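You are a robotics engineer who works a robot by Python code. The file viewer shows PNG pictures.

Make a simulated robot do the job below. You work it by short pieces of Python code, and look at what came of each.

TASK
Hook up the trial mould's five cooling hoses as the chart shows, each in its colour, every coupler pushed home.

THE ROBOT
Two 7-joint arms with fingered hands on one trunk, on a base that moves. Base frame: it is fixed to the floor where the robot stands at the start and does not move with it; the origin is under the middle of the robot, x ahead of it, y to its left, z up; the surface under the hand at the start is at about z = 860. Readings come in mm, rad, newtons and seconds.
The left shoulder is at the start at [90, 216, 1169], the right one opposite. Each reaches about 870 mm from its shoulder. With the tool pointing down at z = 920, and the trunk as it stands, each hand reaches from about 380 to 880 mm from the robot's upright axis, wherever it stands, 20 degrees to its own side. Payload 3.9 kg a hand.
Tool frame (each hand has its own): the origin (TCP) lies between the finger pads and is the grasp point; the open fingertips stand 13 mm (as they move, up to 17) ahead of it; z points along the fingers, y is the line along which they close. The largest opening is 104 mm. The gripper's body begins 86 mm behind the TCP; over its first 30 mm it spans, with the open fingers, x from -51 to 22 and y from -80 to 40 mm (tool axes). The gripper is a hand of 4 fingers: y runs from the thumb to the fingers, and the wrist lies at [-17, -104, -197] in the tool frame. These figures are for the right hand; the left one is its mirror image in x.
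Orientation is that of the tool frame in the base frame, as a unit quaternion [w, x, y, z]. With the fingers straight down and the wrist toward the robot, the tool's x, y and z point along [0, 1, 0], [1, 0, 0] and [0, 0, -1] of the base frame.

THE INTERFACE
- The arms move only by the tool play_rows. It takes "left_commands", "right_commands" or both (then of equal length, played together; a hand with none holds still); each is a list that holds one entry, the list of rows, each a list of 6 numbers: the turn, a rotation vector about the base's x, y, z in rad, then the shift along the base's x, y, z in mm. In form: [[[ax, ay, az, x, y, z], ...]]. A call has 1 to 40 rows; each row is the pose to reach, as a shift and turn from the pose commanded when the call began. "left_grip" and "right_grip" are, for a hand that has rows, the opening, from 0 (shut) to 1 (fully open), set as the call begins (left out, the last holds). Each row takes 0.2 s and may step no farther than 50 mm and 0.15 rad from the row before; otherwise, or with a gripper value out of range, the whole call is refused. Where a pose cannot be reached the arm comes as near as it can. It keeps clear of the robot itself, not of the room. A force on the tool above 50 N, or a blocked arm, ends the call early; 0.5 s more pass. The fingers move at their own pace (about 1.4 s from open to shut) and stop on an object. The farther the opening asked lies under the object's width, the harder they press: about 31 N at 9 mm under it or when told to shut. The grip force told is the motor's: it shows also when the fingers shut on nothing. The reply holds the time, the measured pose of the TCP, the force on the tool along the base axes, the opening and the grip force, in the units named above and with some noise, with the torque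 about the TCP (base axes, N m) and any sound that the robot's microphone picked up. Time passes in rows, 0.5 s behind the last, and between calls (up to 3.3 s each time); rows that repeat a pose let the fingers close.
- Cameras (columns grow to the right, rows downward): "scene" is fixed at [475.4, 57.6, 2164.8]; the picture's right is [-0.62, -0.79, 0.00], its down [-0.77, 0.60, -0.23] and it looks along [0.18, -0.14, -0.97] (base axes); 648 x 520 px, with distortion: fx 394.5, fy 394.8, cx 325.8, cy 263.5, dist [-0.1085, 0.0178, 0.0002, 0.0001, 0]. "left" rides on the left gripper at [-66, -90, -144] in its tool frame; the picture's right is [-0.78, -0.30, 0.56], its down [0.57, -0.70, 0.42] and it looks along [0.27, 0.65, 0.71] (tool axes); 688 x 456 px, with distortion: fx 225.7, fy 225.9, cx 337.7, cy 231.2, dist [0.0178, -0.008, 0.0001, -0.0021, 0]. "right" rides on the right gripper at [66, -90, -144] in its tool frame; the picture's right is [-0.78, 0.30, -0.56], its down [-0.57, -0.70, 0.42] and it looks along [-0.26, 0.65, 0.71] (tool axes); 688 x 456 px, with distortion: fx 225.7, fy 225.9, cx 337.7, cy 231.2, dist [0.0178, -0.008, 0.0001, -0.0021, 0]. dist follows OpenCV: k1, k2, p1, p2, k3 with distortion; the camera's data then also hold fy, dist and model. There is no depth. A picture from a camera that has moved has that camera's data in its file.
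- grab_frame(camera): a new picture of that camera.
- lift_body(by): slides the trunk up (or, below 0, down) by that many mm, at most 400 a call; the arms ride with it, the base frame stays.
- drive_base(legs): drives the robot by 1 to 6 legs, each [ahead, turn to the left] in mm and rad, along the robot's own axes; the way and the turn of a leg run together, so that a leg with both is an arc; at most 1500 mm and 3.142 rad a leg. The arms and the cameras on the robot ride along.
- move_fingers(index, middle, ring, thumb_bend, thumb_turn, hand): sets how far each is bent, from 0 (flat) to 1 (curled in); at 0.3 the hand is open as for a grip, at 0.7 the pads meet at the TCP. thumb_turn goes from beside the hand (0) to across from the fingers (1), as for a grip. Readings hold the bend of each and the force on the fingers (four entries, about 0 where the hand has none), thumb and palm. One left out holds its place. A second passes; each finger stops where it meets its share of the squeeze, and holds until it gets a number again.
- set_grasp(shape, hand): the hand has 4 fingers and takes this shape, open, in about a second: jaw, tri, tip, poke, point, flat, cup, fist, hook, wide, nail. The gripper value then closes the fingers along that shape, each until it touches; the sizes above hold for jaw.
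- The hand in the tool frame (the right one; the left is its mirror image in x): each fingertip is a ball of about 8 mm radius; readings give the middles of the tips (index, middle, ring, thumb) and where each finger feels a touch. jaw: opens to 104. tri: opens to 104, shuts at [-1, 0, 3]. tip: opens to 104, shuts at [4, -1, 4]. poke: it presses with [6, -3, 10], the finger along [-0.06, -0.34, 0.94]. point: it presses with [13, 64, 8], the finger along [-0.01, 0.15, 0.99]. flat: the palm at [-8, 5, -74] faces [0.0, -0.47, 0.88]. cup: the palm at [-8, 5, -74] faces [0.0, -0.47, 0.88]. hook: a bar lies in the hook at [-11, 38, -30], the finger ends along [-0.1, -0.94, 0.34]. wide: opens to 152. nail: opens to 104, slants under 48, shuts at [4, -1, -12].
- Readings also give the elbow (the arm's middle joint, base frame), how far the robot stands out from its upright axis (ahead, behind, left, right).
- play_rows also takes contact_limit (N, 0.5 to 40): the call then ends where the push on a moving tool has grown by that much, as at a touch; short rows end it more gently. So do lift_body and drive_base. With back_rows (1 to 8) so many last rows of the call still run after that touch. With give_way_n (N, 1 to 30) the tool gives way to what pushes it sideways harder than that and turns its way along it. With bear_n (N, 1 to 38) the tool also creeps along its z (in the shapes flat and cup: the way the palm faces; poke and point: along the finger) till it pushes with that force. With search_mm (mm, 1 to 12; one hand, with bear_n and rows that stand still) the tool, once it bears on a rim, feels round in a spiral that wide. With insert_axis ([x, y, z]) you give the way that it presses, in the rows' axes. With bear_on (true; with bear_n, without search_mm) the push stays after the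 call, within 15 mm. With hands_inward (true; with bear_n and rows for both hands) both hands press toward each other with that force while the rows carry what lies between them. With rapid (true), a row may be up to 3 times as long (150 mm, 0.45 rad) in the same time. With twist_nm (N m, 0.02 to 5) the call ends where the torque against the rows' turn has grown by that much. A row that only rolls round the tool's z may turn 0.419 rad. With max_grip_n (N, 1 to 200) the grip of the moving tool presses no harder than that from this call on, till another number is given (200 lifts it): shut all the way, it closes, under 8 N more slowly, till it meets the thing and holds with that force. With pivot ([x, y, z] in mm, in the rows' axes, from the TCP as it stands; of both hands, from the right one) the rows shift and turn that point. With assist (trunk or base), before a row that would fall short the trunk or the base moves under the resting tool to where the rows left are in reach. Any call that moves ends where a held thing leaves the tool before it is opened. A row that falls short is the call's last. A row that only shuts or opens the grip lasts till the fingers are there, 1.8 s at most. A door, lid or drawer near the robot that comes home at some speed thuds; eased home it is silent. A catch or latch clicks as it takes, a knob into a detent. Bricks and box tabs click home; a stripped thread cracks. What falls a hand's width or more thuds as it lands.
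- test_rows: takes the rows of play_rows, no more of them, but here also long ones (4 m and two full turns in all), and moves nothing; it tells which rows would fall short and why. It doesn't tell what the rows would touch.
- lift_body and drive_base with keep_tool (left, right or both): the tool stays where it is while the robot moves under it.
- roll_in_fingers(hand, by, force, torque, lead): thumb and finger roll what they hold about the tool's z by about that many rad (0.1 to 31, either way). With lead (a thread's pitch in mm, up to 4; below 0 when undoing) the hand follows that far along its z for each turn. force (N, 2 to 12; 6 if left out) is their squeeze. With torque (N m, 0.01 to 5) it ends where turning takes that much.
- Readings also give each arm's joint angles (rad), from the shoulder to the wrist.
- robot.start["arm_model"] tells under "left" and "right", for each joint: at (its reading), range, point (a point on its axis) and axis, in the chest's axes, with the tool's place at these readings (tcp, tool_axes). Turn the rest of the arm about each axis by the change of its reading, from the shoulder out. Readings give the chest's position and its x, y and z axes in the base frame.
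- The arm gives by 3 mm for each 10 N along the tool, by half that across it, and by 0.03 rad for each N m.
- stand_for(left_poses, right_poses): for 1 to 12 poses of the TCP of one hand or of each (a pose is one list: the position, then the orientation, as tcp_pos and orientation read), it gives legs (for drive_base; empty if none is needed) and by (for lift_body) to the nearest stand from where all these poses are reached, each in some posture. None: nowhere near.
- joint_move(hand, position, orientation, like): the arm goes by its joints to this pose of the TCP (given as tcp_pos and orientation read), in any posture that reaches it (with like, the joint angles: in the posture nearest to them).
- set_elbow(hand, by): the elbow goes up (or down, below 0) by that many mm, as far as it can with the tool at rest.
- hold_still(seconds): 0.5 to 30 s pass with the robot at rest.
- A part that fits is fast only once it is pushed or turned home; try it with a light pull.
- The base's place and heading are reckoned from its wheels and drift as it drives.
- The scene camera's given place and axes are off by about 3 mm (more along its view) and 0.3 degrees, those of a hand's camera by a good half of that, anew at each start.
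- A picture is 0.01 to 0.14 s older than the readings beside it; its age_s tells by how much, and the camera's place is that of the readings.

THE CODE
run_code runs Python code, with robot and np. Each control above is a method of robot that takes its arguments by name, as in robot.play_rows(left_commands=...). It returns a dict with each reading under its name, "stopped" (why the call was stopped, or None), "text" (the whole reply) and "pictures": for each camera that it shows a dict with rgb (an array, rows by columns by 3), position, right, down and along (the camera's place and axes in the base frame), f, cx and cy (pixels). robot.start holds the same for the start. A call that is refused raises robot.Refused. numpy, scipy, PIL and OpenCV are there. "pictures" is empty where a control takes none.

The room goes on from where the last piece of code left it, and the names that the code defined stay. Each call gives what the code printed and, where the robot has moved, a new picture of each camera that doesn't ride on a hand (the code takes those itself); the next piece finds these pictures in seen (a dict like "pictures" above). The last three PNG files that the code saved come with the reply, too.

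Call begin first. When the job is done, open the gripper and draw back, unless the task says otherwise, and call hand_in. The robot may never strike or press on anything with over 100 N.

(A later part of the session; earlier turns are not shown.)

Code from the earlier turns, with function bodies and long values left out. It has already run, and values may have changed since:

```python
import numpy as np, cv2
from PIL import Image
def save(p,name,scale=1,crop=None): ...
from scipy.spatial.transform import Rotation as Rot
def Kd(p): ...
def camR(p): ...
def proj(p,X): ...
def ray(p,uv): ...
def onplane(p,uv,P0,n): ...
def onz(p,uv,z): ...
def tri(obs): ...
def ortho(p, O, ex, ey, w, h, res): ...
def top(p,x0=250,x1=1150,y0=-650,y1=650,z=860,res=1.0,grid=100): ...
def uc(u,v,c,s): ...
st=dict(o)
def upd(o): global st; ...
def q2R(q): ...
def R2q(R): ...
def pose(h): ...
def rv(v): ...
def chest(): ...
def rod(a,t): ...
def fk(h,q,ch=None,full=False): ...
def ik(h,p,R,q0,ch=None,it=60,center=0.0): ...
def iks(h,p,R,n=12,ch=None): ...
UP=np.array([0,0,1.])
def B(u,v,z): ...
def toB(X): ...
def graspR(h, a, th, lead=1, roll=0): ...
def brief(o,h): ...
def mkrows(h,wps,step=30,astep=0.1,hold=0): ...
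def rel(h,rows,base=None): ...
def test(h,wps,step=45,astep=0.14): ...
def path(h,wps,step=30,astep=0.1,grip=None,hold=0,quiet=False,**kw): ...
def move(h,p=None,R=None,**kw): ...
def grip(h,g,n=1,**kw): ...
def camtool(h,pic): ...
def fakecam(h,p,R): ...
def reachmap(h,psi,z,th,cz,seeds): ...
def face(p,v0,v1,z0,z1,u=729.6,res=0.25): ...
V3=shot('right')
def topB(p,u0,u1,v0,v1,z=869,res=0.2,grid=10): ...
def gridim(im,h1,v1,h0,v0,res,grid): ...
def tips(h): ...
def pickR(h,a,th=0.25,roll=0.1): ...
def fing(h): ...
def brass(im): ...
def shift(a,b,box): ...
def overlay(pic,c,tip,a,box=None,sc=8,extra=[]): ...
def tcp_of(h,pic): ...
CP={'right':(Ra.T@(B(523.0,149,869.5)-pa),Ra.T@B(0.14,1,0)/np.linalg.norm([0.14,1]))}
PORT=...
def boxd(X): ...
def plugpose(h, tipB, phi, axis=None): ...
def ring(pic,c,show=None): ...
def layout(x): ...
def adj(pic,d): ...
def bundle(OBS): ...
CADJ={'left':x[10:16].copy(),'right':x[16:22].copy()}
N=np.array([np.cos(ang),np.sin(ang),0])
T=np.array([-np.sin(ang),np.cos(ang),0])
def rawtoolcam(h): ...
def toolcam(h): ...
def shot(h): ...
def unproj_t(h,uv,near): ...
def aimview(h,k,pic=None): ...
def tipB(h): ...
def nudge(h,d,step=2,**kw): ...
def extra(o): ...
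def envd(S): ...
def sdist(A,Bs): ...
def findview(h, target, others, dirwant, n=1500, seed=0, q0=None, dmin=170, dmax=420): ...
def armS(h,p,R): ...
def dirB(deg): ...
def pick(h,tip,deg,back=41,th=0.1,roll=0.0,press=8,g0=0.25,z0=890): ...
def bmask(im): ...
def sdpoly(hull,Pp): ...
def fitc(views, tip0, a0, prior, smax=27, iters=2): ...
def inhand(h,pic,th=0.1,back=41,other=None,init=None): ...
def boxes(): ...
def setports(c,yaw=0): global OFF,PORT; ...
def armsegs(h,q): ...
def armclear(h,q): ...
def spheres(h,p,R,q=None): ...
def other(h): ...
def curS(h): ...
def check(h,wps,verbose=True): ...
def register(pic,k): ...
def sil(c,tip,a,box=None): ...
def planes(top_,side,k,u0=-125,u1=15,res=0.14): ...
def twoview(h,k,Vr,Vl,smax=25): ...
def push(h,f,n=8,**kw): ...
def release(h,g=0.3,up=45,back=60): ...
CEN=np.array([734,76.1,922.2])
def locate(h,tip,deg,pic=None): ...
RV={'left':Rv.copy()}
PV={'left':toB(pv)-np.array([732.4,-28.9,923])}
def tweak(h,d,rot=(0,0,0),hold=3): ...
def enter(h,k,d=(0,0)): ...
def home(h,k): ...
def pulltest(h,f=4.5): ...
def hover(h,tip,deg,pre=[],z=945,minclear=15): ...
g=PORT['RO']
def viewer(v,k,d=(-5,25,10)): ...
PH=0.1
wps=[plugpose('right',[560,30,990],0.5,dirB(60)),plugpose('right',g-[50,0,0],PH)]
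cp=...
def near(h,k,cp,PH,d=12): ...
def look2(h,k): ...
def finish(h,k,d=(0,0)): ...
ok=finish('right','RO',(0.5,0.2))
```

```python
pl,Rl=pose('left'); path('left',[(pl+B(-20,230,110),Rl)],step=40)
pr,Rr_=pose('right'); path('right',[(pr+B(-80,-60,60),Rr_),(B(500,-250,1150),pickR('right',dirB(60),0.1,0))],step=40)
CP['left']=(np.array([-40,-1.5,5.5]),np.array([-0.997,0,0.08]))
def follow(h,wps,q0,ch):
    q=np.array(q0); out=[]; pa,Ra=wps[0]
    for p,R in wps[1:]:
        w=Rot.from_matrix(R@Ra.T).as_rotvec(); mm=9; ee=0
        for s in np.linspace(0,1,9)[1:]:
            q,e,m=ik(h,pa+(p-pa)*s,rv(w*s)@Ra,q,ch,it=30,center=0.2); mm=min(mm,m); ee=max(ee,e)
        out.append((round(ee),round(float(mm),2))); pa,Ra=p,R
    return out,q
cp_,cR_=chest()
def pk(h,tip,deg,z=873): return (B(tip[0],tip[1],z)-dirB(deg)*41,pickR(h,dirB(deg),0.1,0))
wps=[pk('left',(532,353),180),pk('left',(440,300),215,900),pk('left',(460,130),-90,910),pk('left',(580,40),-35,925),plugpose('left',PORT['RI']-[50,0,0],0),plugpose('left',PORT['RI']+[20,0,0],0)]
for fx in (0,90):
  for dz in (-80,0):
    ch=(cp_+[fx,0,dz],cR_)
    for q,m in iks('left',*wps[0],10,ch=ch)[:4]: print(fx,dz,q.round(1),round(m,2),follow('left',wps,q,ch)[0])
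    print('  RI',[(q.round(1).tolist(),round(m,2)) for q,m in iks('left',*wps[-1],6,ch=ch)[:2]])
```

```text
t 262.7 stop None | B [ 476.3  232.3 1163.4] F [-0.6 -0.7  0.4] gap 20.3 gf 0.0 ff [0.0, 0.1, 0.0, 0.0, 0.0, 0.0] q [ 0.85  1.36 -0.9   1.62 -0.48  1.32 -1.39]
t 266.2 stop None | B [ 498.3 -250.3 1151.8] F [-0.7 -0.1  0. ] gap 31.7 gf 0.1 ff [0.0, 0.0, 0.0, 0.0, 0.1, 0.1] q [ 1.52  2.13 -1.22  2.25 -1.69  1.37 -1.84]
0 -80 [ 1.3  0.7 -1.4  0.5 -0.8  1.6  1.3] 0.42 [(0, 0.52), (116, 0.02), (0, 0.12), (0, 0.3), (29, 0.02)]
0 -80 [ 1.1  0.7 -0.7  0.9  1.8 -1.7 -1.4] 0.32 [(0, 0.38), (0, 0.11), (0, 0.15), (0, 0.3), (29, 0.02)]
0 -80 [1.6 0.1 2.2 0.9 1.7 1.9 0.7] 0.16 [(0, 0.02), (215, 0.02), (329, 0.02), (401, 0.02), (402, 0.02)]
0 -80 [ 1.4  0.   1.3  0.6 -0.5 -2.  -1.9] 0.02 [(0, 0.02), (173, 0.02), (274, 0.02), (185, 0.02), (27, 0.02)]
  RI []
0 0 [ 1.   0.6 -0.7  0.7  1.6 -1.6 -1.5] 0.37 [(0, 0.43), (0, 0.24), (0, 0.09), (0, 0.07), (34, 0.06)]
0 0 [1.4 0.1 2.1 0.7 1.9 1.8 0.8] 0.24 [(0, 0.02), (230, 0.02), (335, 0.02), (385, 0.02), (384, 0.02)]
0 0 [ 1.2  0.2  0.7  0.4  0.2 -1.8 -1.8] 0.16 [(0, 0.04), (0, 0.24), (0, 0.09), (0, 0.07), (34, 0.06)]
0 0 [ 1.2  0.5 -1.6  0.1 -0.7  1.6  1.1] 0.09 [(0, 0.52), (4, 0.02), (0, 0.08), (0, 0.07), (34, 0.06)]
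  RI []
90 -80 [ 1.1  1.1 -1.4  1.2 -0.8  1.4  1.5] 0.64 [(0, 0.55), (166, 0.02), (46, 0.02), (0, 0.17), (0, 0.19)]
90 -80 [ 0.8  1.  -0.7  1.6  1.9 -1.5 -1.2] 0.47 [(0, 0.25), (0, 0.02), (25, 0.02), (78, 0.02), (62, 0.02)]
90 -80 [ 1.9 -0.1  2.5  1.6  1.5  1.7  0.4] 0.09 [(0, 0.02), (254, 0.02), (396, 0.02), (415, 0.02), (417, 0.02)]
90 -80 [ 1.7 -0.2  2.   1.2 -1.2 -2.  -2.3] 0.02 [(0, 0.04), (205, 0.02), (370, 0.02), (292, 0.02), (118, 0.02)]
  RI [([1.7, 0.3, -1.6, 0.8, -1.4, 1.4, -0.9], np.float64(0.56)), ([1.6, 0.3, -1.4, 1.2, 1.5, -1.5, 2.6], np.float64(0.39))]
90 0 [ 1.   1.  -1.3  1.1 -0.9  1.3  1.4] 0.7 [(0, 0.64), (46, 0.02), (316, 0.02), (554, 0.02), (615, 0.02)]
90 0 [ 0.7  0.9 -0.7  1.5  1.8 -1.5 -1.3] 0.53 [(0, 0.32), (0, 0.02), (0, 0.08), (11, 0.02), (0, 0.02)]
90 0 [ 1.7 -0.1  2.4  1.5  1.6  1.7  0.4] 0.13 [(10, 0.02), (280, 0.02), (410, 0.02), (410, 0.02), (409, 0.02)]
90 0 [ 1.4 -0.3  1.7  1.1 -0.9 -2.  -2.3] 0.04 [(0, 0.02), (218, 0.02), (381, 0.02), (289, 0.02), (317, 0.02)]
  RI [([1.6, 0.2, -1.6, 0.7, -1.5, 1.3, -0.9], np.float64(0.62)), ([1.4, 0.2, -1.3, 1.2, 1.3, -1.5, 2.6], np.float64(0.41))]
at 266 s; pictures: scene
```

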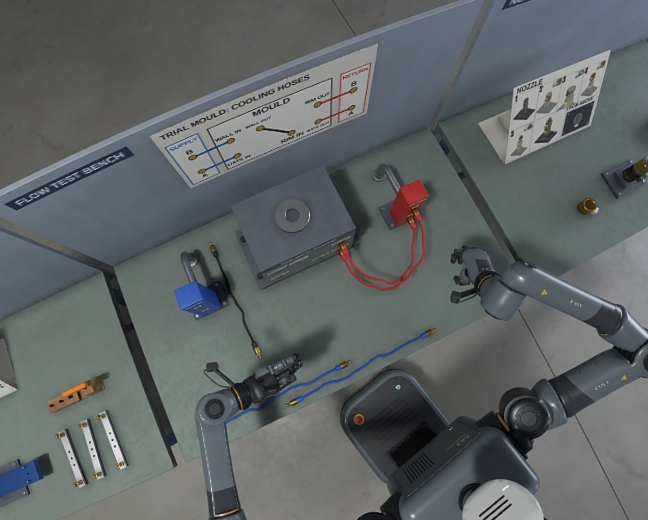

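```python
def jmove(h,p,R,qlike,go=True):
    q1,e,m=ik(h,p,R,qlike,center=0.2); q0=np.array(st[h+'_joint angles']); O=curS(other(h)); d=[];
    for s in np.linspace(0,1,25):
        q=q0+(q1-q0)*s; pp,RR=fk(h,q); S=spheres(h,pp,RR,q); d.append((envd(S),sdist(S,O)))
    d=np.array(d).min(0); print('q1',q1,'err',round(e,1),'margin',round(m,2),'env/other',d.round())
    if go and e<2 and d.min()>60:
        o=upd(robot.joint_move(hand=h,position=[float(v) for v in p],orientation=R2q(R),like=[float(v) for v in q1])); brief(o,h); return True
    return False
del CP['left']
pl,Rl=pose('left'); path('left',[(B(470,330,1260),Rl)],step=40)
qB=[1.1,0.9,-0.7,1.3,1.8,-1.5,-1.4]
jmove('left',B(480,370,1250),pickR('left',dirB(180),0.1,0),qB)
```

```text
t 268.1 stop None | B [ 473.3  329.2 1260.2] F [-0.1  0.9 -0.7] gap 20.3 gf 0.0 ff [0.0, 0.0, 0.0, 0.0, 0.0, 0.0] q [ 1.    1.43 -0.87  1.35 -0.41  1.65 -1.36]
   off by 3.4 0.002
q1 [ 1.444  1.179 -0.742  1.281  2.277 -1.949 -0.972] err 0.0 margin 0.06 env/other [187. 440.]
t 272.7 stop None | B [ 480.   369.8 1250.4] F [ 0.2 -0.3 -0.2] gap 20.3 gf 0.1 ff [0.1, 0.0, 0.0, 0.0, 0.0, 0.0] q [ 1.48  1.19 -0.8   1.27  2.3  -1.94 -0.98]
at 273 s; pictures: scene
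```

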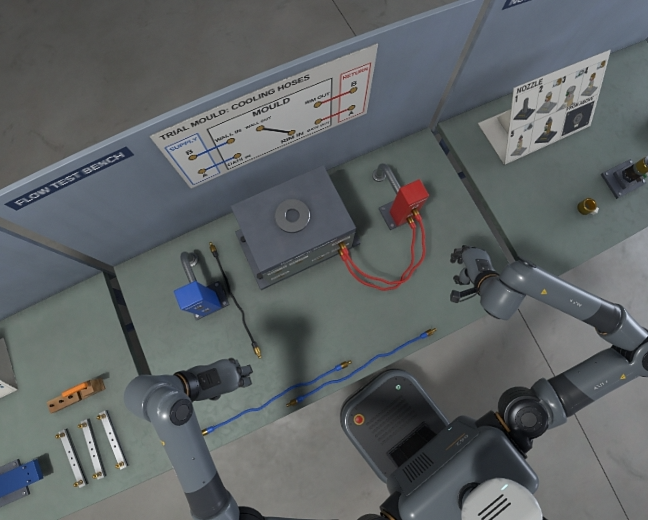

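```python
o=upd(robot.lift_body(by=-70)); brief(o,'left')
tp,dg=hover('left',(532,353),180,[(B(520,353,1050),None)])
```

```text
t 274.1 stop None | B [ 478.9  370.9 1180.4] F [ 0.1 -0.1 -0.5] gap 20.3 gf 0.1 ff [0.1, 0.1, 0.1, 0.1, 0.0, 0.0] q [ 1.48  1.19 -0.8   1.27  2.3  -1.93 -0.99]
err 0.0 margin 0.13 armclear 72.0 camclear 180.0 other arm 439.0 q [ 1.313  0.768 -0.968  0.831  2.017 -1.688 -1.388]
every row is in reach
left fingertips at the last pose, as now bent (base frame): [[624.0, 207.0, 869.0], [642.0, 203.0, 868.0], [672.0, 222.0, 923.0], [639.0, 241.0, 870.0]]
t 278.8 stop None | B [588.3 351.5 945.7] F [-0.1  0.2 -0.2] gap 25.9 gf 0.1 ff [0.1, 0.0, 0.1, 0.0, 0.0, 0.0] q [ 1.3   0.75 -0.93  0.82  1.98 -1.7  -1.39]
found [529.69  348.245 868.8  ] 179.9 score 20.0 [0.547]
at 279 s; pictures: scene, a.png
```

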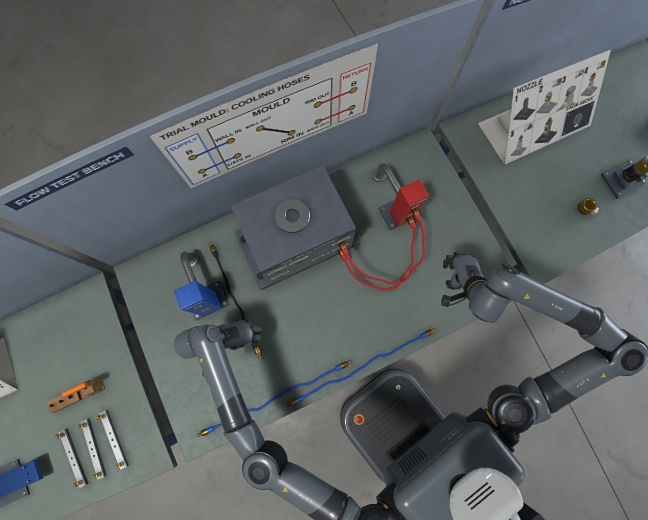

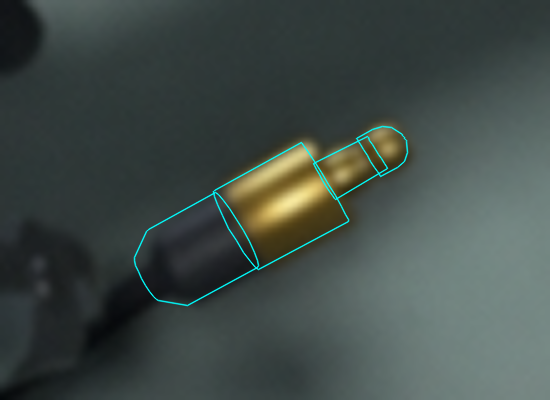

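```python
print('right cam earlier',toB(onz(adj(V3,CADJ['right']),uc(183,430,(0,0),2),868.8)))
move('left',*pk('left',(530,349.5),180,897),hold=3,step=15)
tp,dg=locate('left',(530,348),180); print(tips('left'))
```

```text
right cam earlier [532.857 356.505 868.8  ]
t 280.3 stop None | B [570.3 350.9 895.3] F [ 0.1  0.1 -0.4] gap 25.9 gf 0.0 ff [0.1, 0.0, 0.1, 0.0, 0.0, 0.0] q [ 1.2   0.82 -0.96  0.97  2.   -1.6  -1.39]
found [530.669 349.042 868.799] -179.9 score 20.0 [0.919]
[[561.17  330.245 892.495]
 [580.684 329.319 890.667]
 [604.898 358.619 946.141]
 [570.688 372.632 891.637]]
at 280 s; pictures: scene, a.png
```

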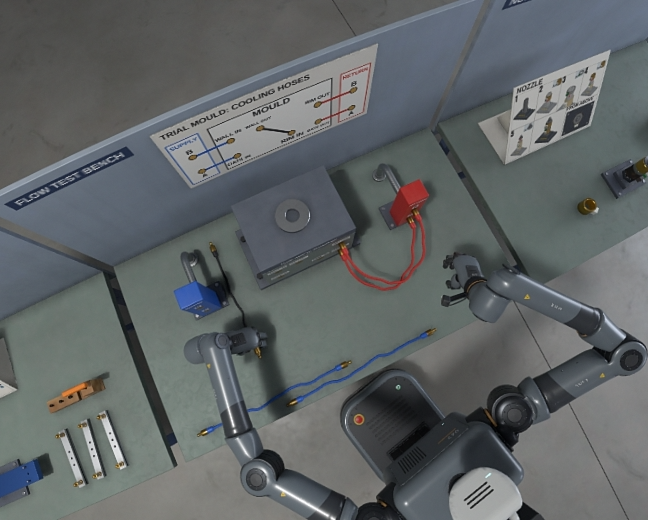

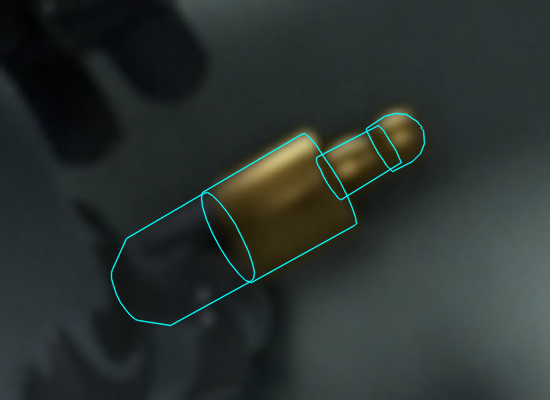

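```python
Va=pick('left',(531,350.3),180,back=41,g0=0.28)
o=nudge('left',[-5,0,30],step=6,hold=3); fing('left')
Vb=shot('left'); CP['left'],im=inhand('left',Vb); Image.fromarray(im).save('a.png')
wps=[pk('left',(430,320),195,900),pk('left',(425,240),235,905),pk('left',(470,120),-80,905),pk('left',(540,40),-50,895)]
r_=check('left',wps); test('left',wps)
```

```text
t 284.6 stop stopped in row 12 (left hand): the force on the tool changed by as much as was asked; the commanded pose now lies on the row's line, as far along as the tool got | B [573.5 349.9 873. ] F [-0.2  0.7  3.3] gap 29.5 gf 0.1 ff [0.1, 2.4, 0.0, 0.0, 0.0, 0.1] q [ 1.18  0.77 -0.96  0.91  1.97 -1.59 -1.43]
tips [[-8.5, 23.5, 4.6], [10.7, 21.3, 3.5], [29.4, -7.7, -54.0], [0.2, -23.7, 3.3]] touch [None, [16.3, 19.0, 12.8], None, None]
[[564.581 326.389 869.294]
 [583.8   328.565 868.536]
 [607.98  357.665 923.903]
 [573.422 373.58  869.641]]
t 286.0 stop None | B [572.8 350.3 873.2] F [ 0.4 -0.7  6.2] gap 30.1 gf 0.0 ff [0.0, 8.8, 0.0, 0.0, 0.0, 0.1] q [ 1.18  0.76 -0.95  0.89  1.97 -1.6  -1.43]
tips [[-8.5, 23.5, 4.6], [10.7, 21.3, 3.5], [29.4, -7.7, -54.0], [0.2, -23.7, 3.3]] touch [None, [15.4, 19.9, 12.5], None, None]
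[[563.864 326.84  869.561]
 [583.081 329.016 868.765]
 [607.356 358.24  924.025]
 [572.7   374.032 869.789]]
t 288.3 stop None | B [573.2 348.8 873.9] F [ 0.1 -2.3  7.2] gap 12.4 gf 30.0 ff [15.5, 18.6, 0.0, 0.0, 28.8, 0.0] q [ 1.18  0.76 -0.95  0.89  1.97 -1.6  -1.43]
tips [[-7.5, 15.7, 4.4], [11.1, 14.5, 2.2], [30.2, -6.6, -62.9], [1.4, -12.3, 2.2]] touch [[-8.1, 10.3, 3.5], [12.2, 8.9, 5.2], None, [1.7, -7.9, 2.2]]
[[565.345 333.088 870.315]
 [584.071 334.305 870.638]
 [609.578 355.593 933.441]
 [574.398 361.099 871.538]]
t 290.2 stop None | B [568.6 352.  897.4] F [ 0.  -0.1 -0.8] gap 12.1 gf 29.7 ff [15.1, 12.5, 0.0, 0.0, 27.8, 0.0] q [ 1.18  0.81 -0.93  0.98  1.98 -1.62 -1.37]
tips [[-7.5, 15.7, 4.4], [10.8, 13.8, 3.0], [30.1, -4.8, -64.7], [1.4, -12.3, 2.2]] touch [[-7.4, 10.4, 3.7], [9.3, 9.0, 3.0], None, [0.9, -7.1, 2.1]]
tip [-42.222  -0.12    5.383] axis [-0.998 -0.026  0.053] dil [0.435] back 43.8
err 0.0 margin 0.11 armclear 116.0 camclear 236.0 other arm 163.0 q [ 1.044  0.483 -1.233  1.964  0.509 -1.872  1.999]
every row is in reach
left fingertips at the last pose, as now bent (base frame): [[533.0, -40.0, 892.0], [524.0, -24.0, 891.0], [495.0, -10.0, 956.0], [504.0, -45.0, 893.0]]
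at 290 s; pictures: scene, a.png
```

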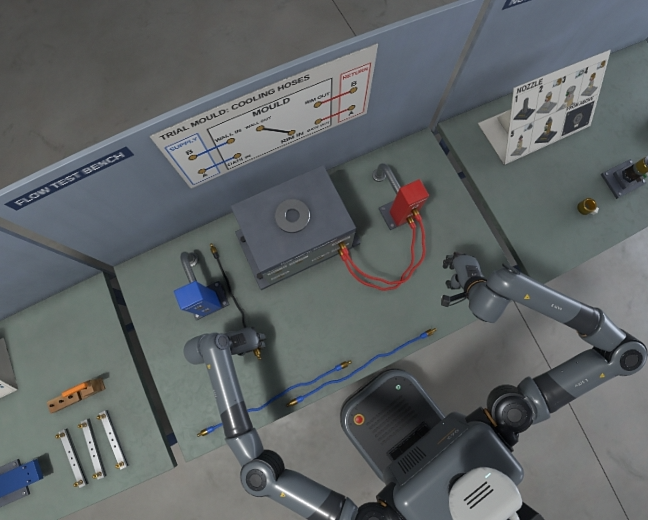

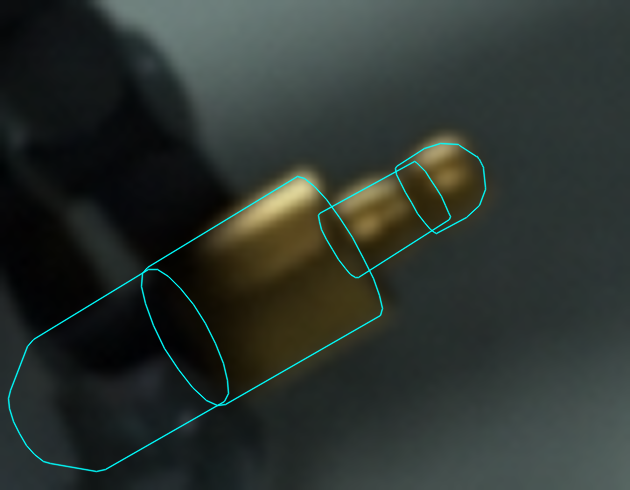

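```python
o=path('left',wps,step=18,astep=0.1,hold=2); fing('left')
Image.fromarray(topB(shot('scene'),330,850,-600,700,z=868,res=1,grid=100)).save('b.png')
save(shot('left'),'a.png',1.3)
```

```text
t 296.3 stop None | B [511.4  70.  894.3] F [ 0.1  0.2 -0.5] gap 11.4 gf 30.1 ff [14.2, 12.8, 0.0, 0.0, 27.1, 0.0] q [ 1.03  0.48 -1.23  1.97  0.5  -1.88  2.  ]
tips [[-7.8, 14.1, 4.1], [11.7, 12.5, 2.9], [30.8, -3.7, -63.7], [0.3, -12.8, 2.0]] touch [[-8.1, 10.4, 3.6], [10.3, 8.9, 2.9], None, [-0.4, -8.4, 2.8]]
at 296 s; pictures: scene, b.png, a.png
```

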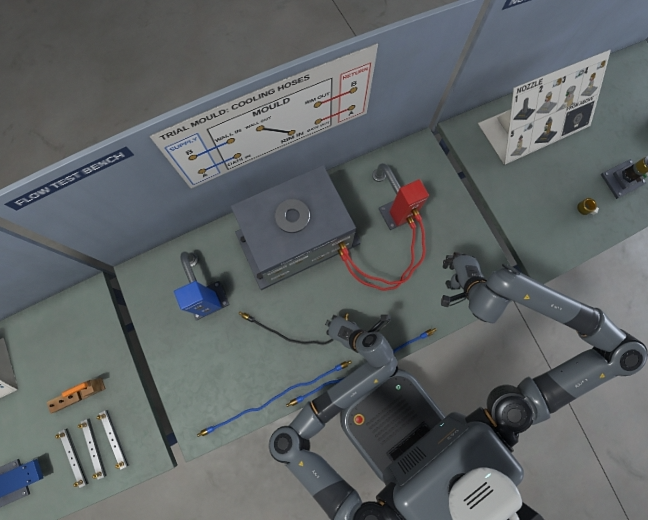

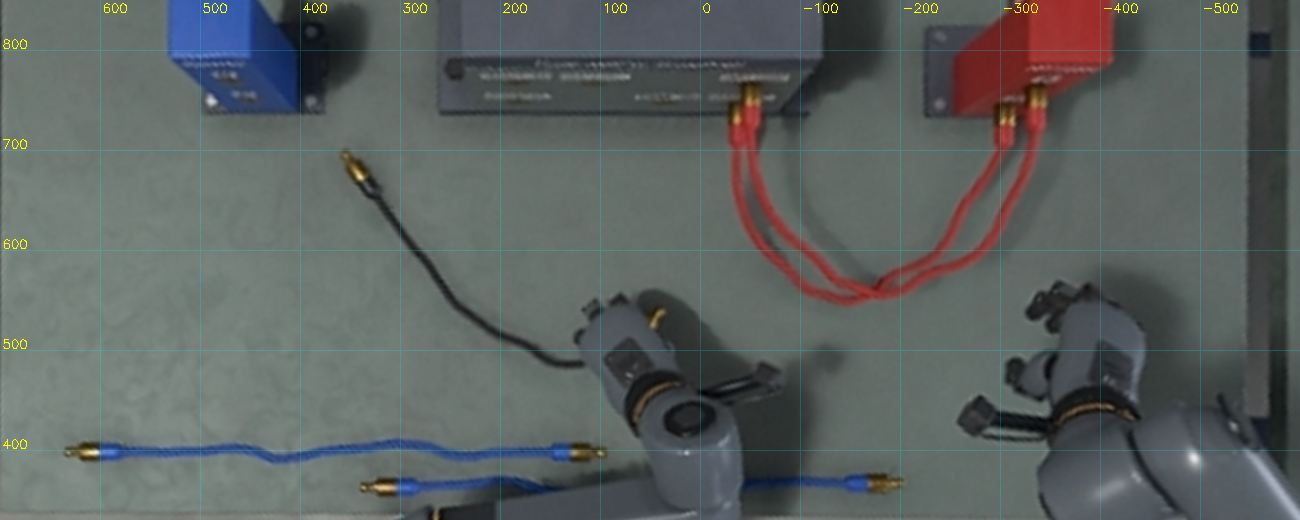

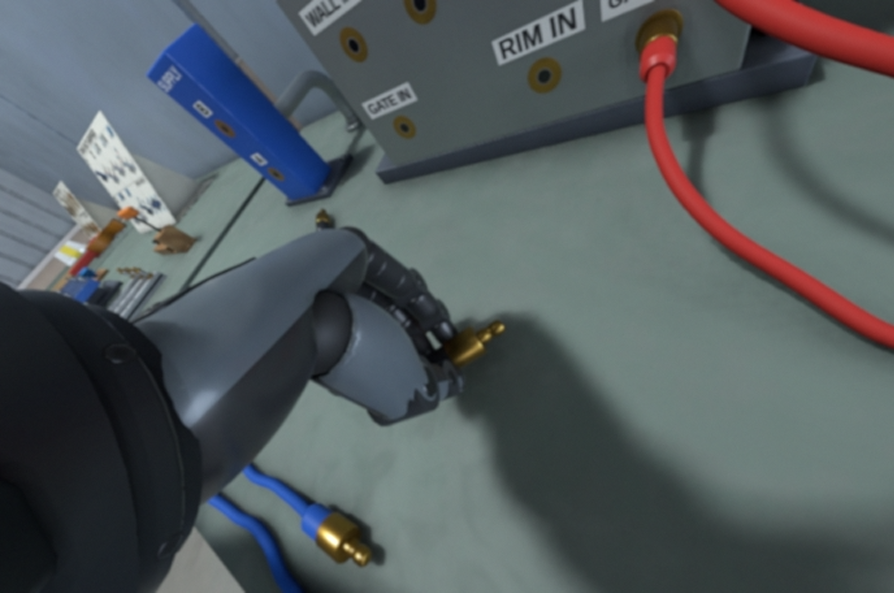

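```python
w=[pk('left',(505,-35),-62,900),pk('left',(530,20),-40,925)]
r_=check('left',w)
o=path('left',w,step=15,astep=0.1,hold=1)
Sa=shot('scene')
o=upd(robot.drive_base(legs=[[90,0]])); brief(o,'left'); print(o['robot x, y, heading'],o['chest position'],o['trunk travel left (down, up)'])
Image.fromarray(topB(shot('scene'),230,850,-600,700,z=868,res=1,grid=100)).save('b.png')
Vl=shot('left'); save(Vl,'a.png',1.3)
for k in ('RI','GI','WO','WI'): print(k,PORT[k],ring(Vl,PORT[k]))
```

```text
err 0.0 margin 0.02 armclear 116.0 camclear 238.0 other arm 111.0 q [ 1.275  0.441 -1.317  1.958  0.786 -1.975  2.321]
t 298.4 stop None | B [500.1  46.5 926.1] F [-0.3 -0.8 -0.6] gap 11.4 gf 30.5 ff [14.3, 12.8, 0.0, 0.0, 27.1, 0.0] q [ 1.21  0.42 -1.27  1.95  0.72 -2.02  2.27]
t 300.1 stop None | B [586.8  63.2 927.2] F [-0.6  0.2 -0.9] gap 11.4 gf 29.8 ff [14.4, 12.7, 0.0, 0.0, 27.2, 0.0] q [ 1.21  0.41 -1.27  1.94  0.72 -2.02  2.27]
[84.5, -1.0, 0.001] [88.4, -0.1, 1150.1] [-604.0, 336.0]
RI [734.   41.1 922.6] (array([734.  ,  40.6 , 919.35]), array([430.775, 139.862]), 0.35831597447395325)
GI [734.  181.1 922.6] (array([734.  , 180.85, 919.35]), array([321.691, 145.37 ]), 0.20371471345424652)
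WO [734.  111.1 997.6] (array([734.  , 110.85, 994.35]), array([333.608,  76.27 ]), 0.3669589161872864)
WI [734.  181.1 997.6] (array([734.  , 181.1 , 994.35]), array([283.788,  91.048]), 0.2737945318222046)
at 300 s; pictures: scene, b.png, a.png
```

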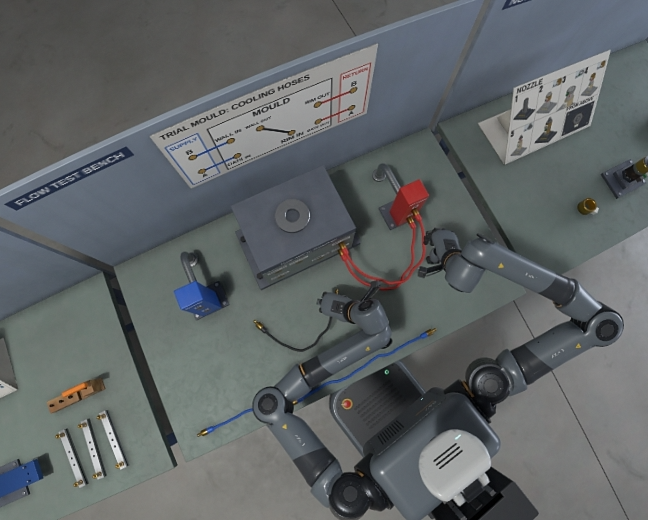

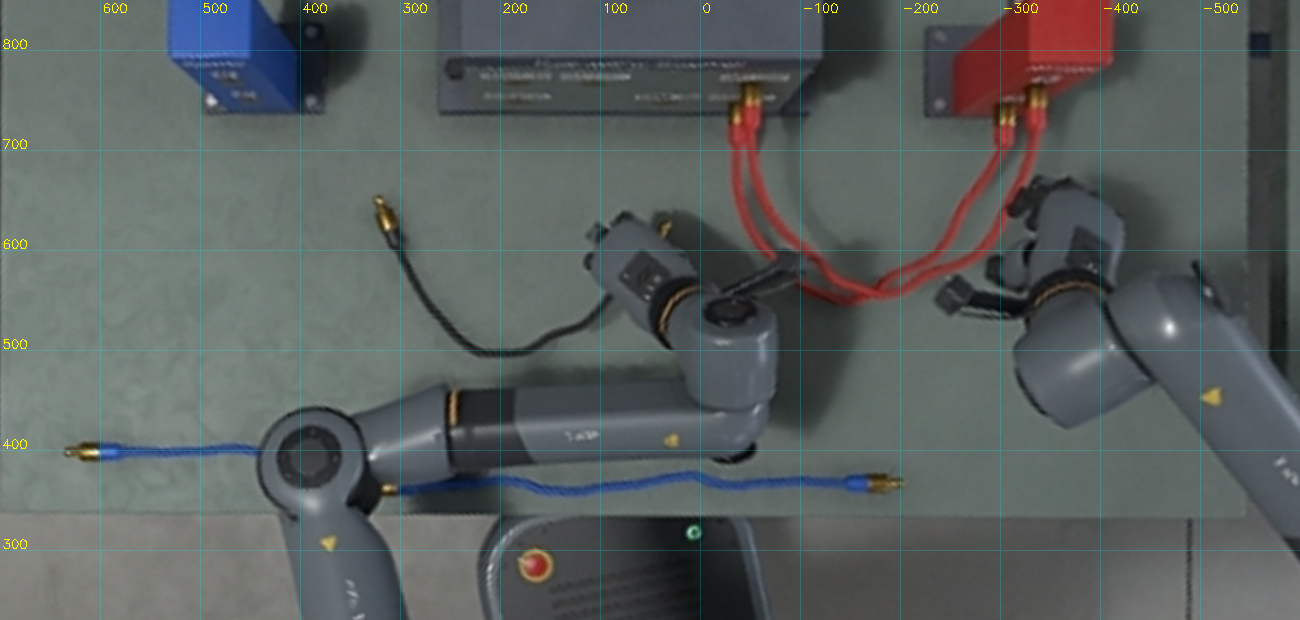

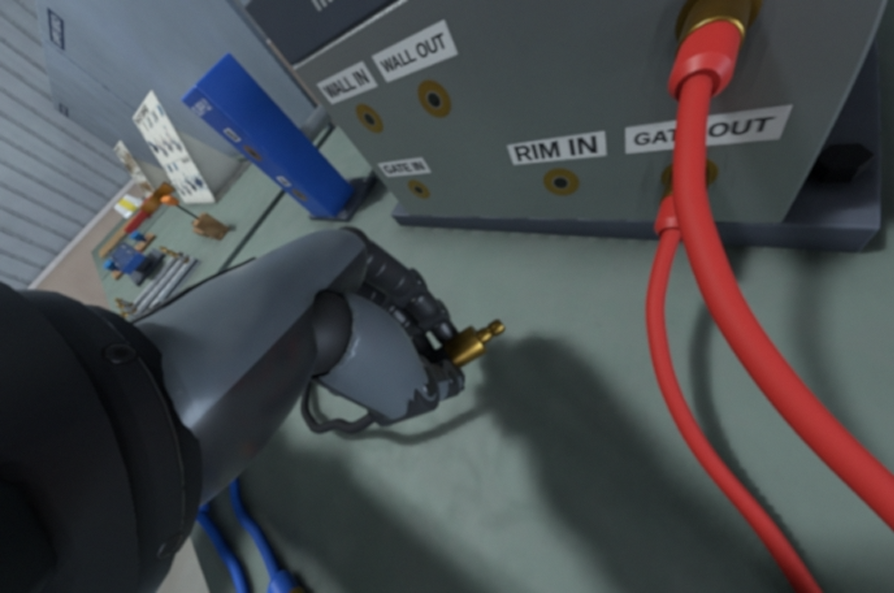

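```python
CEN[2]=921.5; setports(CEN); g=PORT['RI']; PH=0.0
CP['left'],im=inhand('left',Vl); Image.fromarray(im).save('a.png')
w2=plugpose('left',g-[50,0,0],PH); w3=plugpose('left',g+[20,0,0],PH)
r_=check('left',[w2,w3]); o=test('left',[w2,w3]); print('cam',toB(w3[0]+w3[1]@toolcam('left')['position']))
```

```text
tip [-42.852  -0.617   5.265] axis [-0.999 -0.004  0.048] dil [-0.582] back 44.1
err 0.0 margin 0.02 armclear 1.0 camclear -1.0 other arm 107.0 q [ 1.306  0.161 -0.956  1.152  1.064 -1.809  2.494]
every row is in reach
left fingertips at the last pose, as now bent (base frame): [[715.0, -100.0, 912.0], [696.0, -96.0, 913.0], [679.0, -73.0, 978.0], [702.0, -120.0, 927.0]]
cam [ 770.814   41.1   1094.676]
at 300 s; pictures: scene, a.png
```

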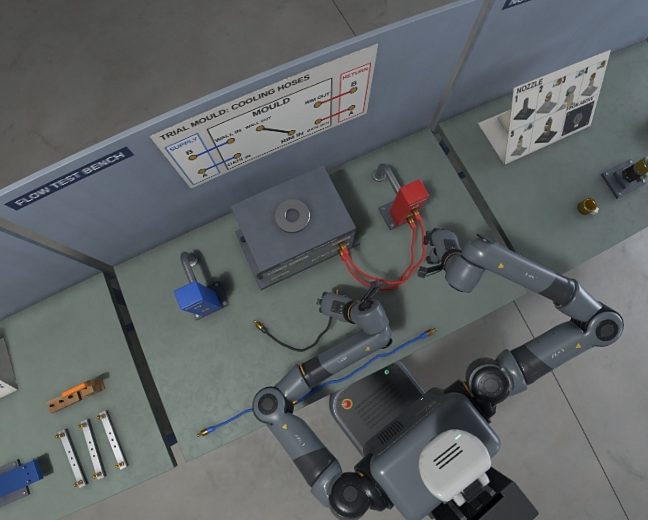

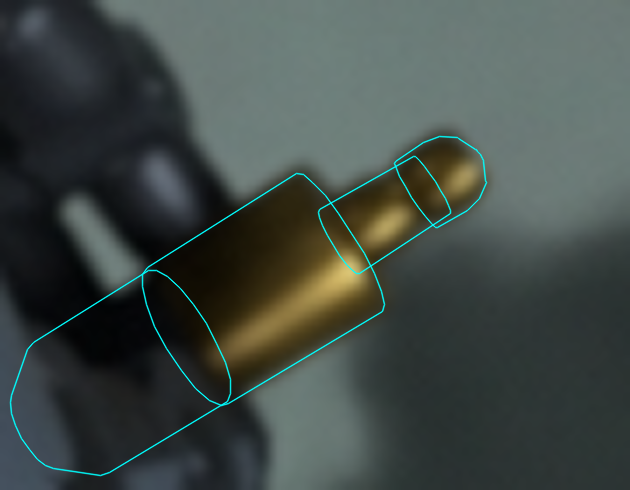

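```python
o=move('left',*w2,step=20,astep=0.1,hold=1); fing('left')
Mv=np.eye(3)-2*np.outer(T,T); RV['right']=Mv@RV['left']@np.diag([-1,1,1]); PV['right']=PV['left']*[1,-1,1]
def curve(pts,r=8,n=4):
    pts=np.array(pts,float); out=[]
    for a,b in zip(pts[:-1],pts[1:]):
        for s in np.linspace(0,1,n,endpoint=False): out.append(np.r_[B(*(a+(b-a)*s)),r])
    return np.array(out)
redH=np.vstack([curve([(730,-29,997),(690,-29,997),(640,-40,985),(590,-85,950),(555,-150,920),(590,-230,940),(690,-284,997)],10),curve([(730,-29,922),(690,-29,922),(640,-40,905),(590,-80,875),(550,-140,865),(600,-235,870),(690,-284,922)],10)])
def findview(h,target,others,dirwant,hoses=None,n=2000,seed=0,q0=None,dmin=170,dmax=420):
    rs=np.random.RandomState(seed); c=toolcam(h); M=camR(c); out=[]; q0=np.array(st[h+'_joint angles']) if q0 is None else q0
    side=1 if h=='left' else -1
    for i in range(n*30):
        d=rs.uniform(dmin,dmax); az=rs.uniform(0.35,1.3); el=rs.uniform(-0.05,0.6)
        C=target+d*B(-np.cos(az)*np.cos(el),side*np.sin(az)*np.cos(el),np.sin(el))
        px=rs.uniform(400,600); py=rs.uniform(60,390)
        if rs.rand()<0.3: px=rs.uniform(200,400);py=rs.uniform(50,130)
        if h=='right': px=688-px
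        vt=M@np.array([(px-337.7)/225.7,(py-231.2)/225.9,1]); vt/=np.linalg.norm(vt); vw=(target-C)/d
        axx=np.cross(vt,vw); R=rv(vw*rs.uniform(-np.pi,np.pi))@rv(axx/np.linalg.norm(axx)*np.arccos(vt@vw))
        p=C-R@c['position']; fl=R@np.array([0,.6,.8])
        if fl[2]>0.1 or fl@chest()[1][:,0]<-0.2: continue
        S=spheres(h,p,R)
        if envd(S)<35 or min(sdist(S,O) for O in others)<35: continue
        ls=np.vstack([np.c_[C+(target+N*du-C)*np.linspace(0,0.9,25)[:,None],np.zeros(25)] for du in (-35,-10,20)])
        if sdist(ls[25:],others[0][1:])<-8: continue
        if hoses is not None and (sdist(S,hoses)<25 or sdist(ls,hoses)<6): continue
        cam=dict(c); cam['position']=C; cam['right'],cam['down'],cam['along']=(R@M).T
        uv=proj(cam,[target,target+dirwant]); sc=np.linalg.norm(uv[1]-uv[0])*(1-(vw@dirwant)**2)*np.sin(az)**0.5
        out.append((sc,p,R))
        if len(out)>=n: break
    out.sort(key=lambda t:-t[0]); res=[]
    for sc,p,R in out[:500]:
        q,e,m=ik(h,p,R,q0,it=40,center=0.3)
        if e>1 or m<0.25 or np.sign(q[5])!=np.sign(q0[5]): continue
        S=spheres(h,p,R,q)
        if envd(S)<25 or min(sdist(S,O) for O in others)<30: continue
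        res.append((sc,p,R,q))
        if len(res)>=5: break
    for sc,p,R,q in res: print(round(sc,2),'tcp',toB(p).round(),'cam',toB(p+R@c['position']).round(),'z',toB(R[:,2]).round(2),'y',toB(R[:,1]).round(2),'q',q.round(1))
    return res
Sl=[armS('left',*w3),armS('left',*w2),armS('left',*plugpose('left',g-[75,0,-30],PH)),curve([(620,41,915),(560,70,880),(500,180,865)],15)]
pv2=B(*(g+PV['right']+[-5,-25,10])); S_=armS('right',pv2,RV['right']); print([round(sdist(S_,O)) for O in Sl],sdist(S_,redH))
res=findview('right',B(*g)-N*20,Sl,UP,redH,q0=np.array([1.0,1.0,-1.2,1.7,-0.8,0.8,-1.2]))
```

```text
t 302.5 stop None | B [640.8  43.6 921.6] F [-0.3 -0.6 -0.3] gap 11.7 gf 30.2 ff [15.4, 13.0, 0.0, 0.1, 28.2, 0.0] q [ 1.27  0.39 -1.09  1.6   1.24 -1.8   2.76]
tips [[-7.8, 13.8, 2.9], [11.7, 12.5, 2.9], [30.8, -3.7, -63.7], [0.3, -12.8, 2.0]] touch [[-8.1, 9.7, 3.5], [10.3, 7.7, 3.0], None, [0.1, -8.7, 2.8]]
[115, 79, 66, 85] 57.60107540500499
1.07 tcp [553. -30. 992.] cam [ 619. -199. 1006.] z [ 0.28  0.94 -0.21] y [-0.88  0.16 -0.45] q [ 0.5  1.6 -0.9  2.  -0.4  1.1 -0.5]
1.06 tcp [ 717. -140. 1109.] cam [ 579. -238. 1042.] z [ 0.93  0.3  -0.21] y [-0.18  0.88  0.45] q [-0.3  1.4  0.1  2.2  0.5  0.2 -0.2]
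1.05 tcp [ 517.  -10. 1025.] cam [ 591. -175. 1018.] z [0.11 0.9  0.43] y [-0.31  0.44 -0.84] q [-0.2  1.3 -0.3  2.1 -0.5  0.9 -1.4]
1.04 tcp [527. -24. 957.] cam [ 580. -188. 1013.] z [ 0.32  0.94 -0.11] y [-0.54  0.09 -0.84] q [ 0.2  1.8 -0.7  2.2 -0.5  0.7 -0.9]
1.04 tcp [ 559.  -48. 1048.] cam [ 545. -221.  995.] z [ 0.52  0.84 -0.17] y [-0.83  0.54  0.16] q [ 0.2  1.9 -0.7  2.2  0.4  1.  -0.5]
at 303 s; pictures: scene
```

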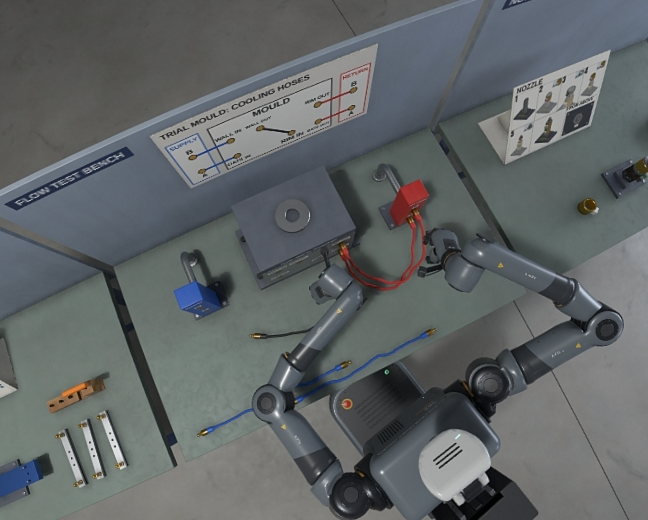

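```python
def hoseclear(h,wps,H):
    return min(sdist(spheres(h,p,R),H) for p,R in mkrows(h,wps,25,0.1))
_,pv,Rv2,qv=res[3]; pv=pv+B(-8,0,5)
wl=[(B(500,-200,1090),None),(pv+B(-15,-90,80),Rv2),(pv+B(-10,-10,30),Rv2),(pv,Rv2)]
r_=check('right',wl); hc=hoseclear('right',wl,redH); print(hc); o=test('right',wl)
if r_[:,2:].min()>25 and hc>15 and 'every row' in o['text']:
    path('right',wl,step=30,grip=0.2,hold=3)
    Vr=shot('right');Vl=shot('left'); save(Vr,'a.png',1.5)
    cp=twoview('left','RI',Vl,Vr); print(cp)
```

```text
err 1.6 margin 0.02 armclear 120.0 camclear 149.0 other arm 74.0 q [ 0.654  1.884 -1.2    2.319 -0.406  0.605 -1.021]
45.71992472615173
every row is in reach
right fingertips at the last pose, as now bent (base frame): [[498.0, -130.0, 937.0], [484.0, -120.0, 948.0], [457.0, -166.0, 990.0], [515.0, -136.0, 981.0]]
t 310.6 stop None | B [520.2 -25.1 961.5] F [ 0.2  0.1 -0.3] gap 20.0 gf 0.1 ff [0.0, 0.0, 0.0, 0.0, 0.0, 0.1] q [ 1.02  1.89 -1.59  2.32 -0.4   0.6  -1.05]
reg RI [ 0.562 -0.018  0.109] 0.09
reg RI [0.373 0.279 1.275] 0.36
tip-port [-50.562  -0.243  -1.905] was [-49.756   0.451  -2.466] axis [ 0.999  0.007 -0.037] was [-0.975 -0.208  0.075] [0.318 0.076]
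(array([-42.051,  -1.499,   5.106]), array([-0.997,  0.022,  0.074]))
at 311 s; pictures: scene, a.png, b.png, c.png
```

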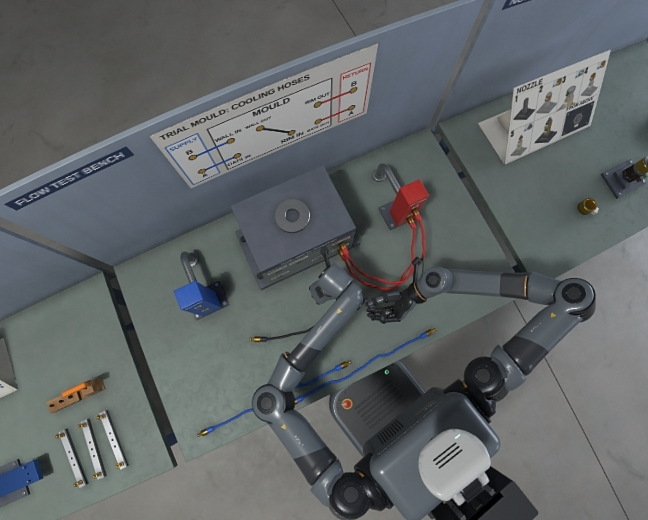

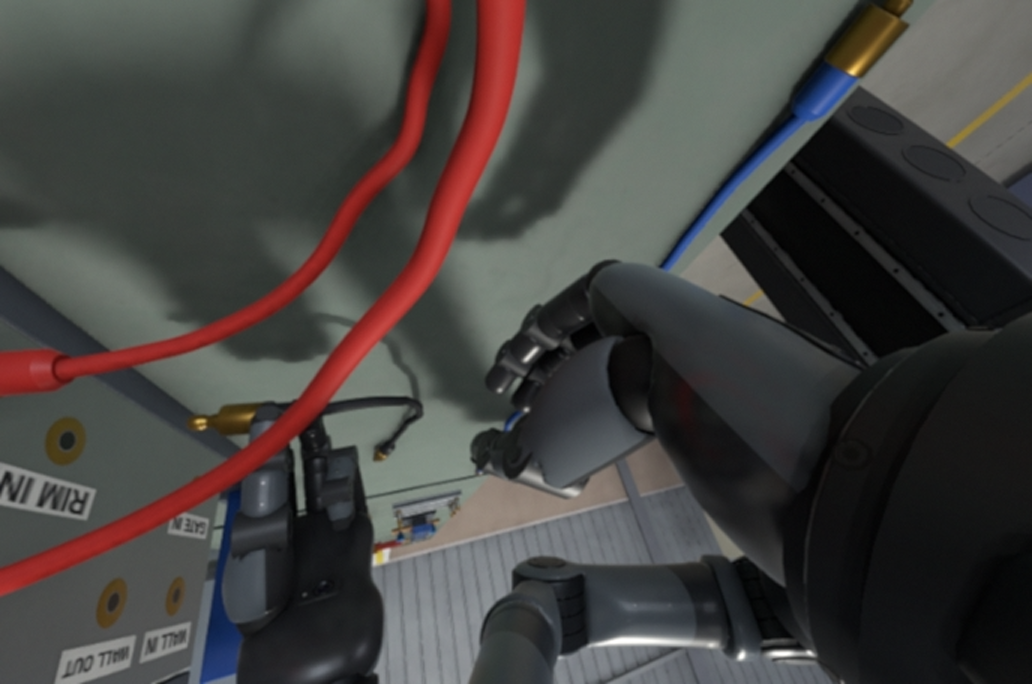

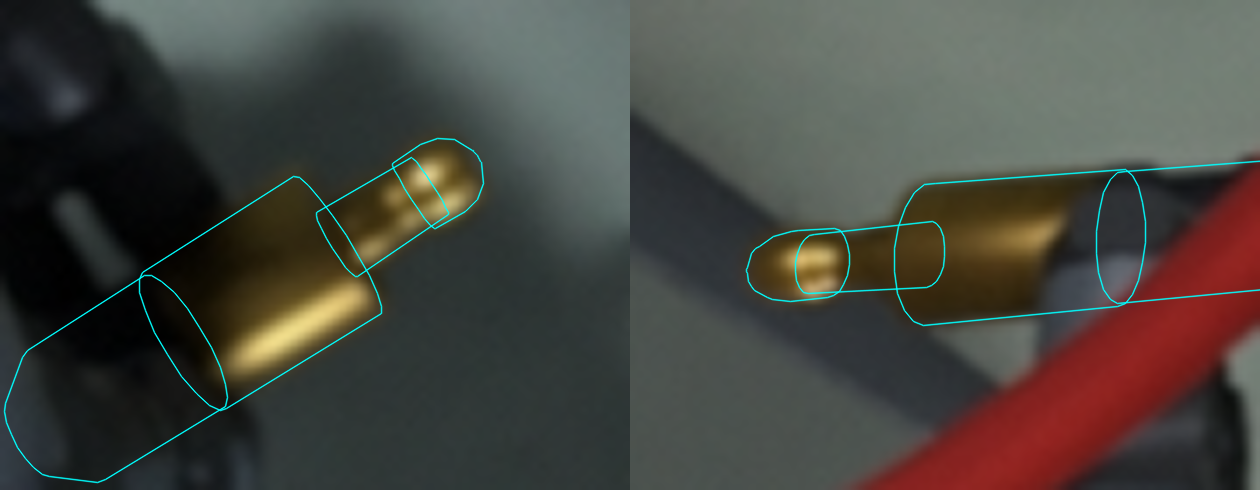

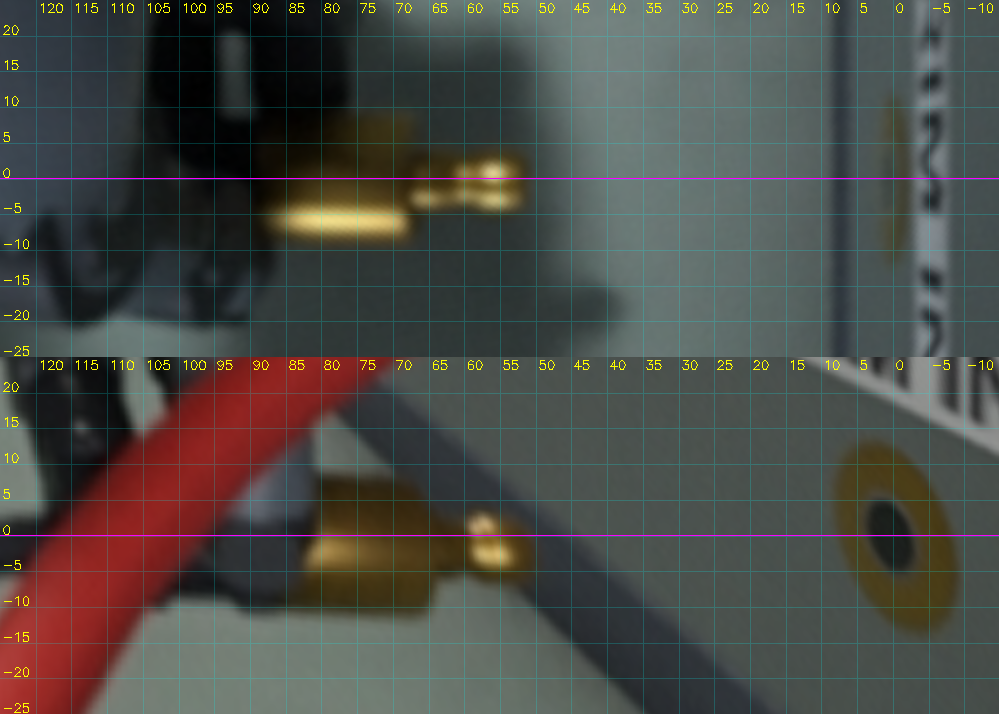

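```python
CP['left']=cp
o=move('left',*plugpose('left',g-[44,0,0],PH),step=6,hold=1)
o=move('left',*plugpose('left',g-[12,0,0],PH),step=3,hold=2,contact_limit=3); print(tipB('left')-g, toB(o['left_torque']))
look2('left','RI'); save(shot('left'),'a.png',1)
```

```text
t 311.2 stop None | B [647.5  43.1 921.7] F [ 0.2 -0.3  0. ] gap 11.1 gf 29.8 ff [14.1, 12.1, 0.0, 0.0, 26.0, 0.0] q [ 1.28  0.39 -1.1   1.6   1.21 -1.78  2.75]
t 314.0 stop None | B [680.6  45.6 922.1] F [-0.  -0.2 -0.5] gap 11.1 gf 29.7 ff [14.6, 12.1, 0.1, 0.1, 26.4, 0.0] q [ 1.32  0.33 -1.1   1.43  1.2  -1.74  2.66]
[-11.132   1.496   0.151] [-0.037 -0.018  0.05 ]
reg RI [0.374 0.28  1.274] 0.37
at 314 s; pictures: scene, c.png, a.png
```

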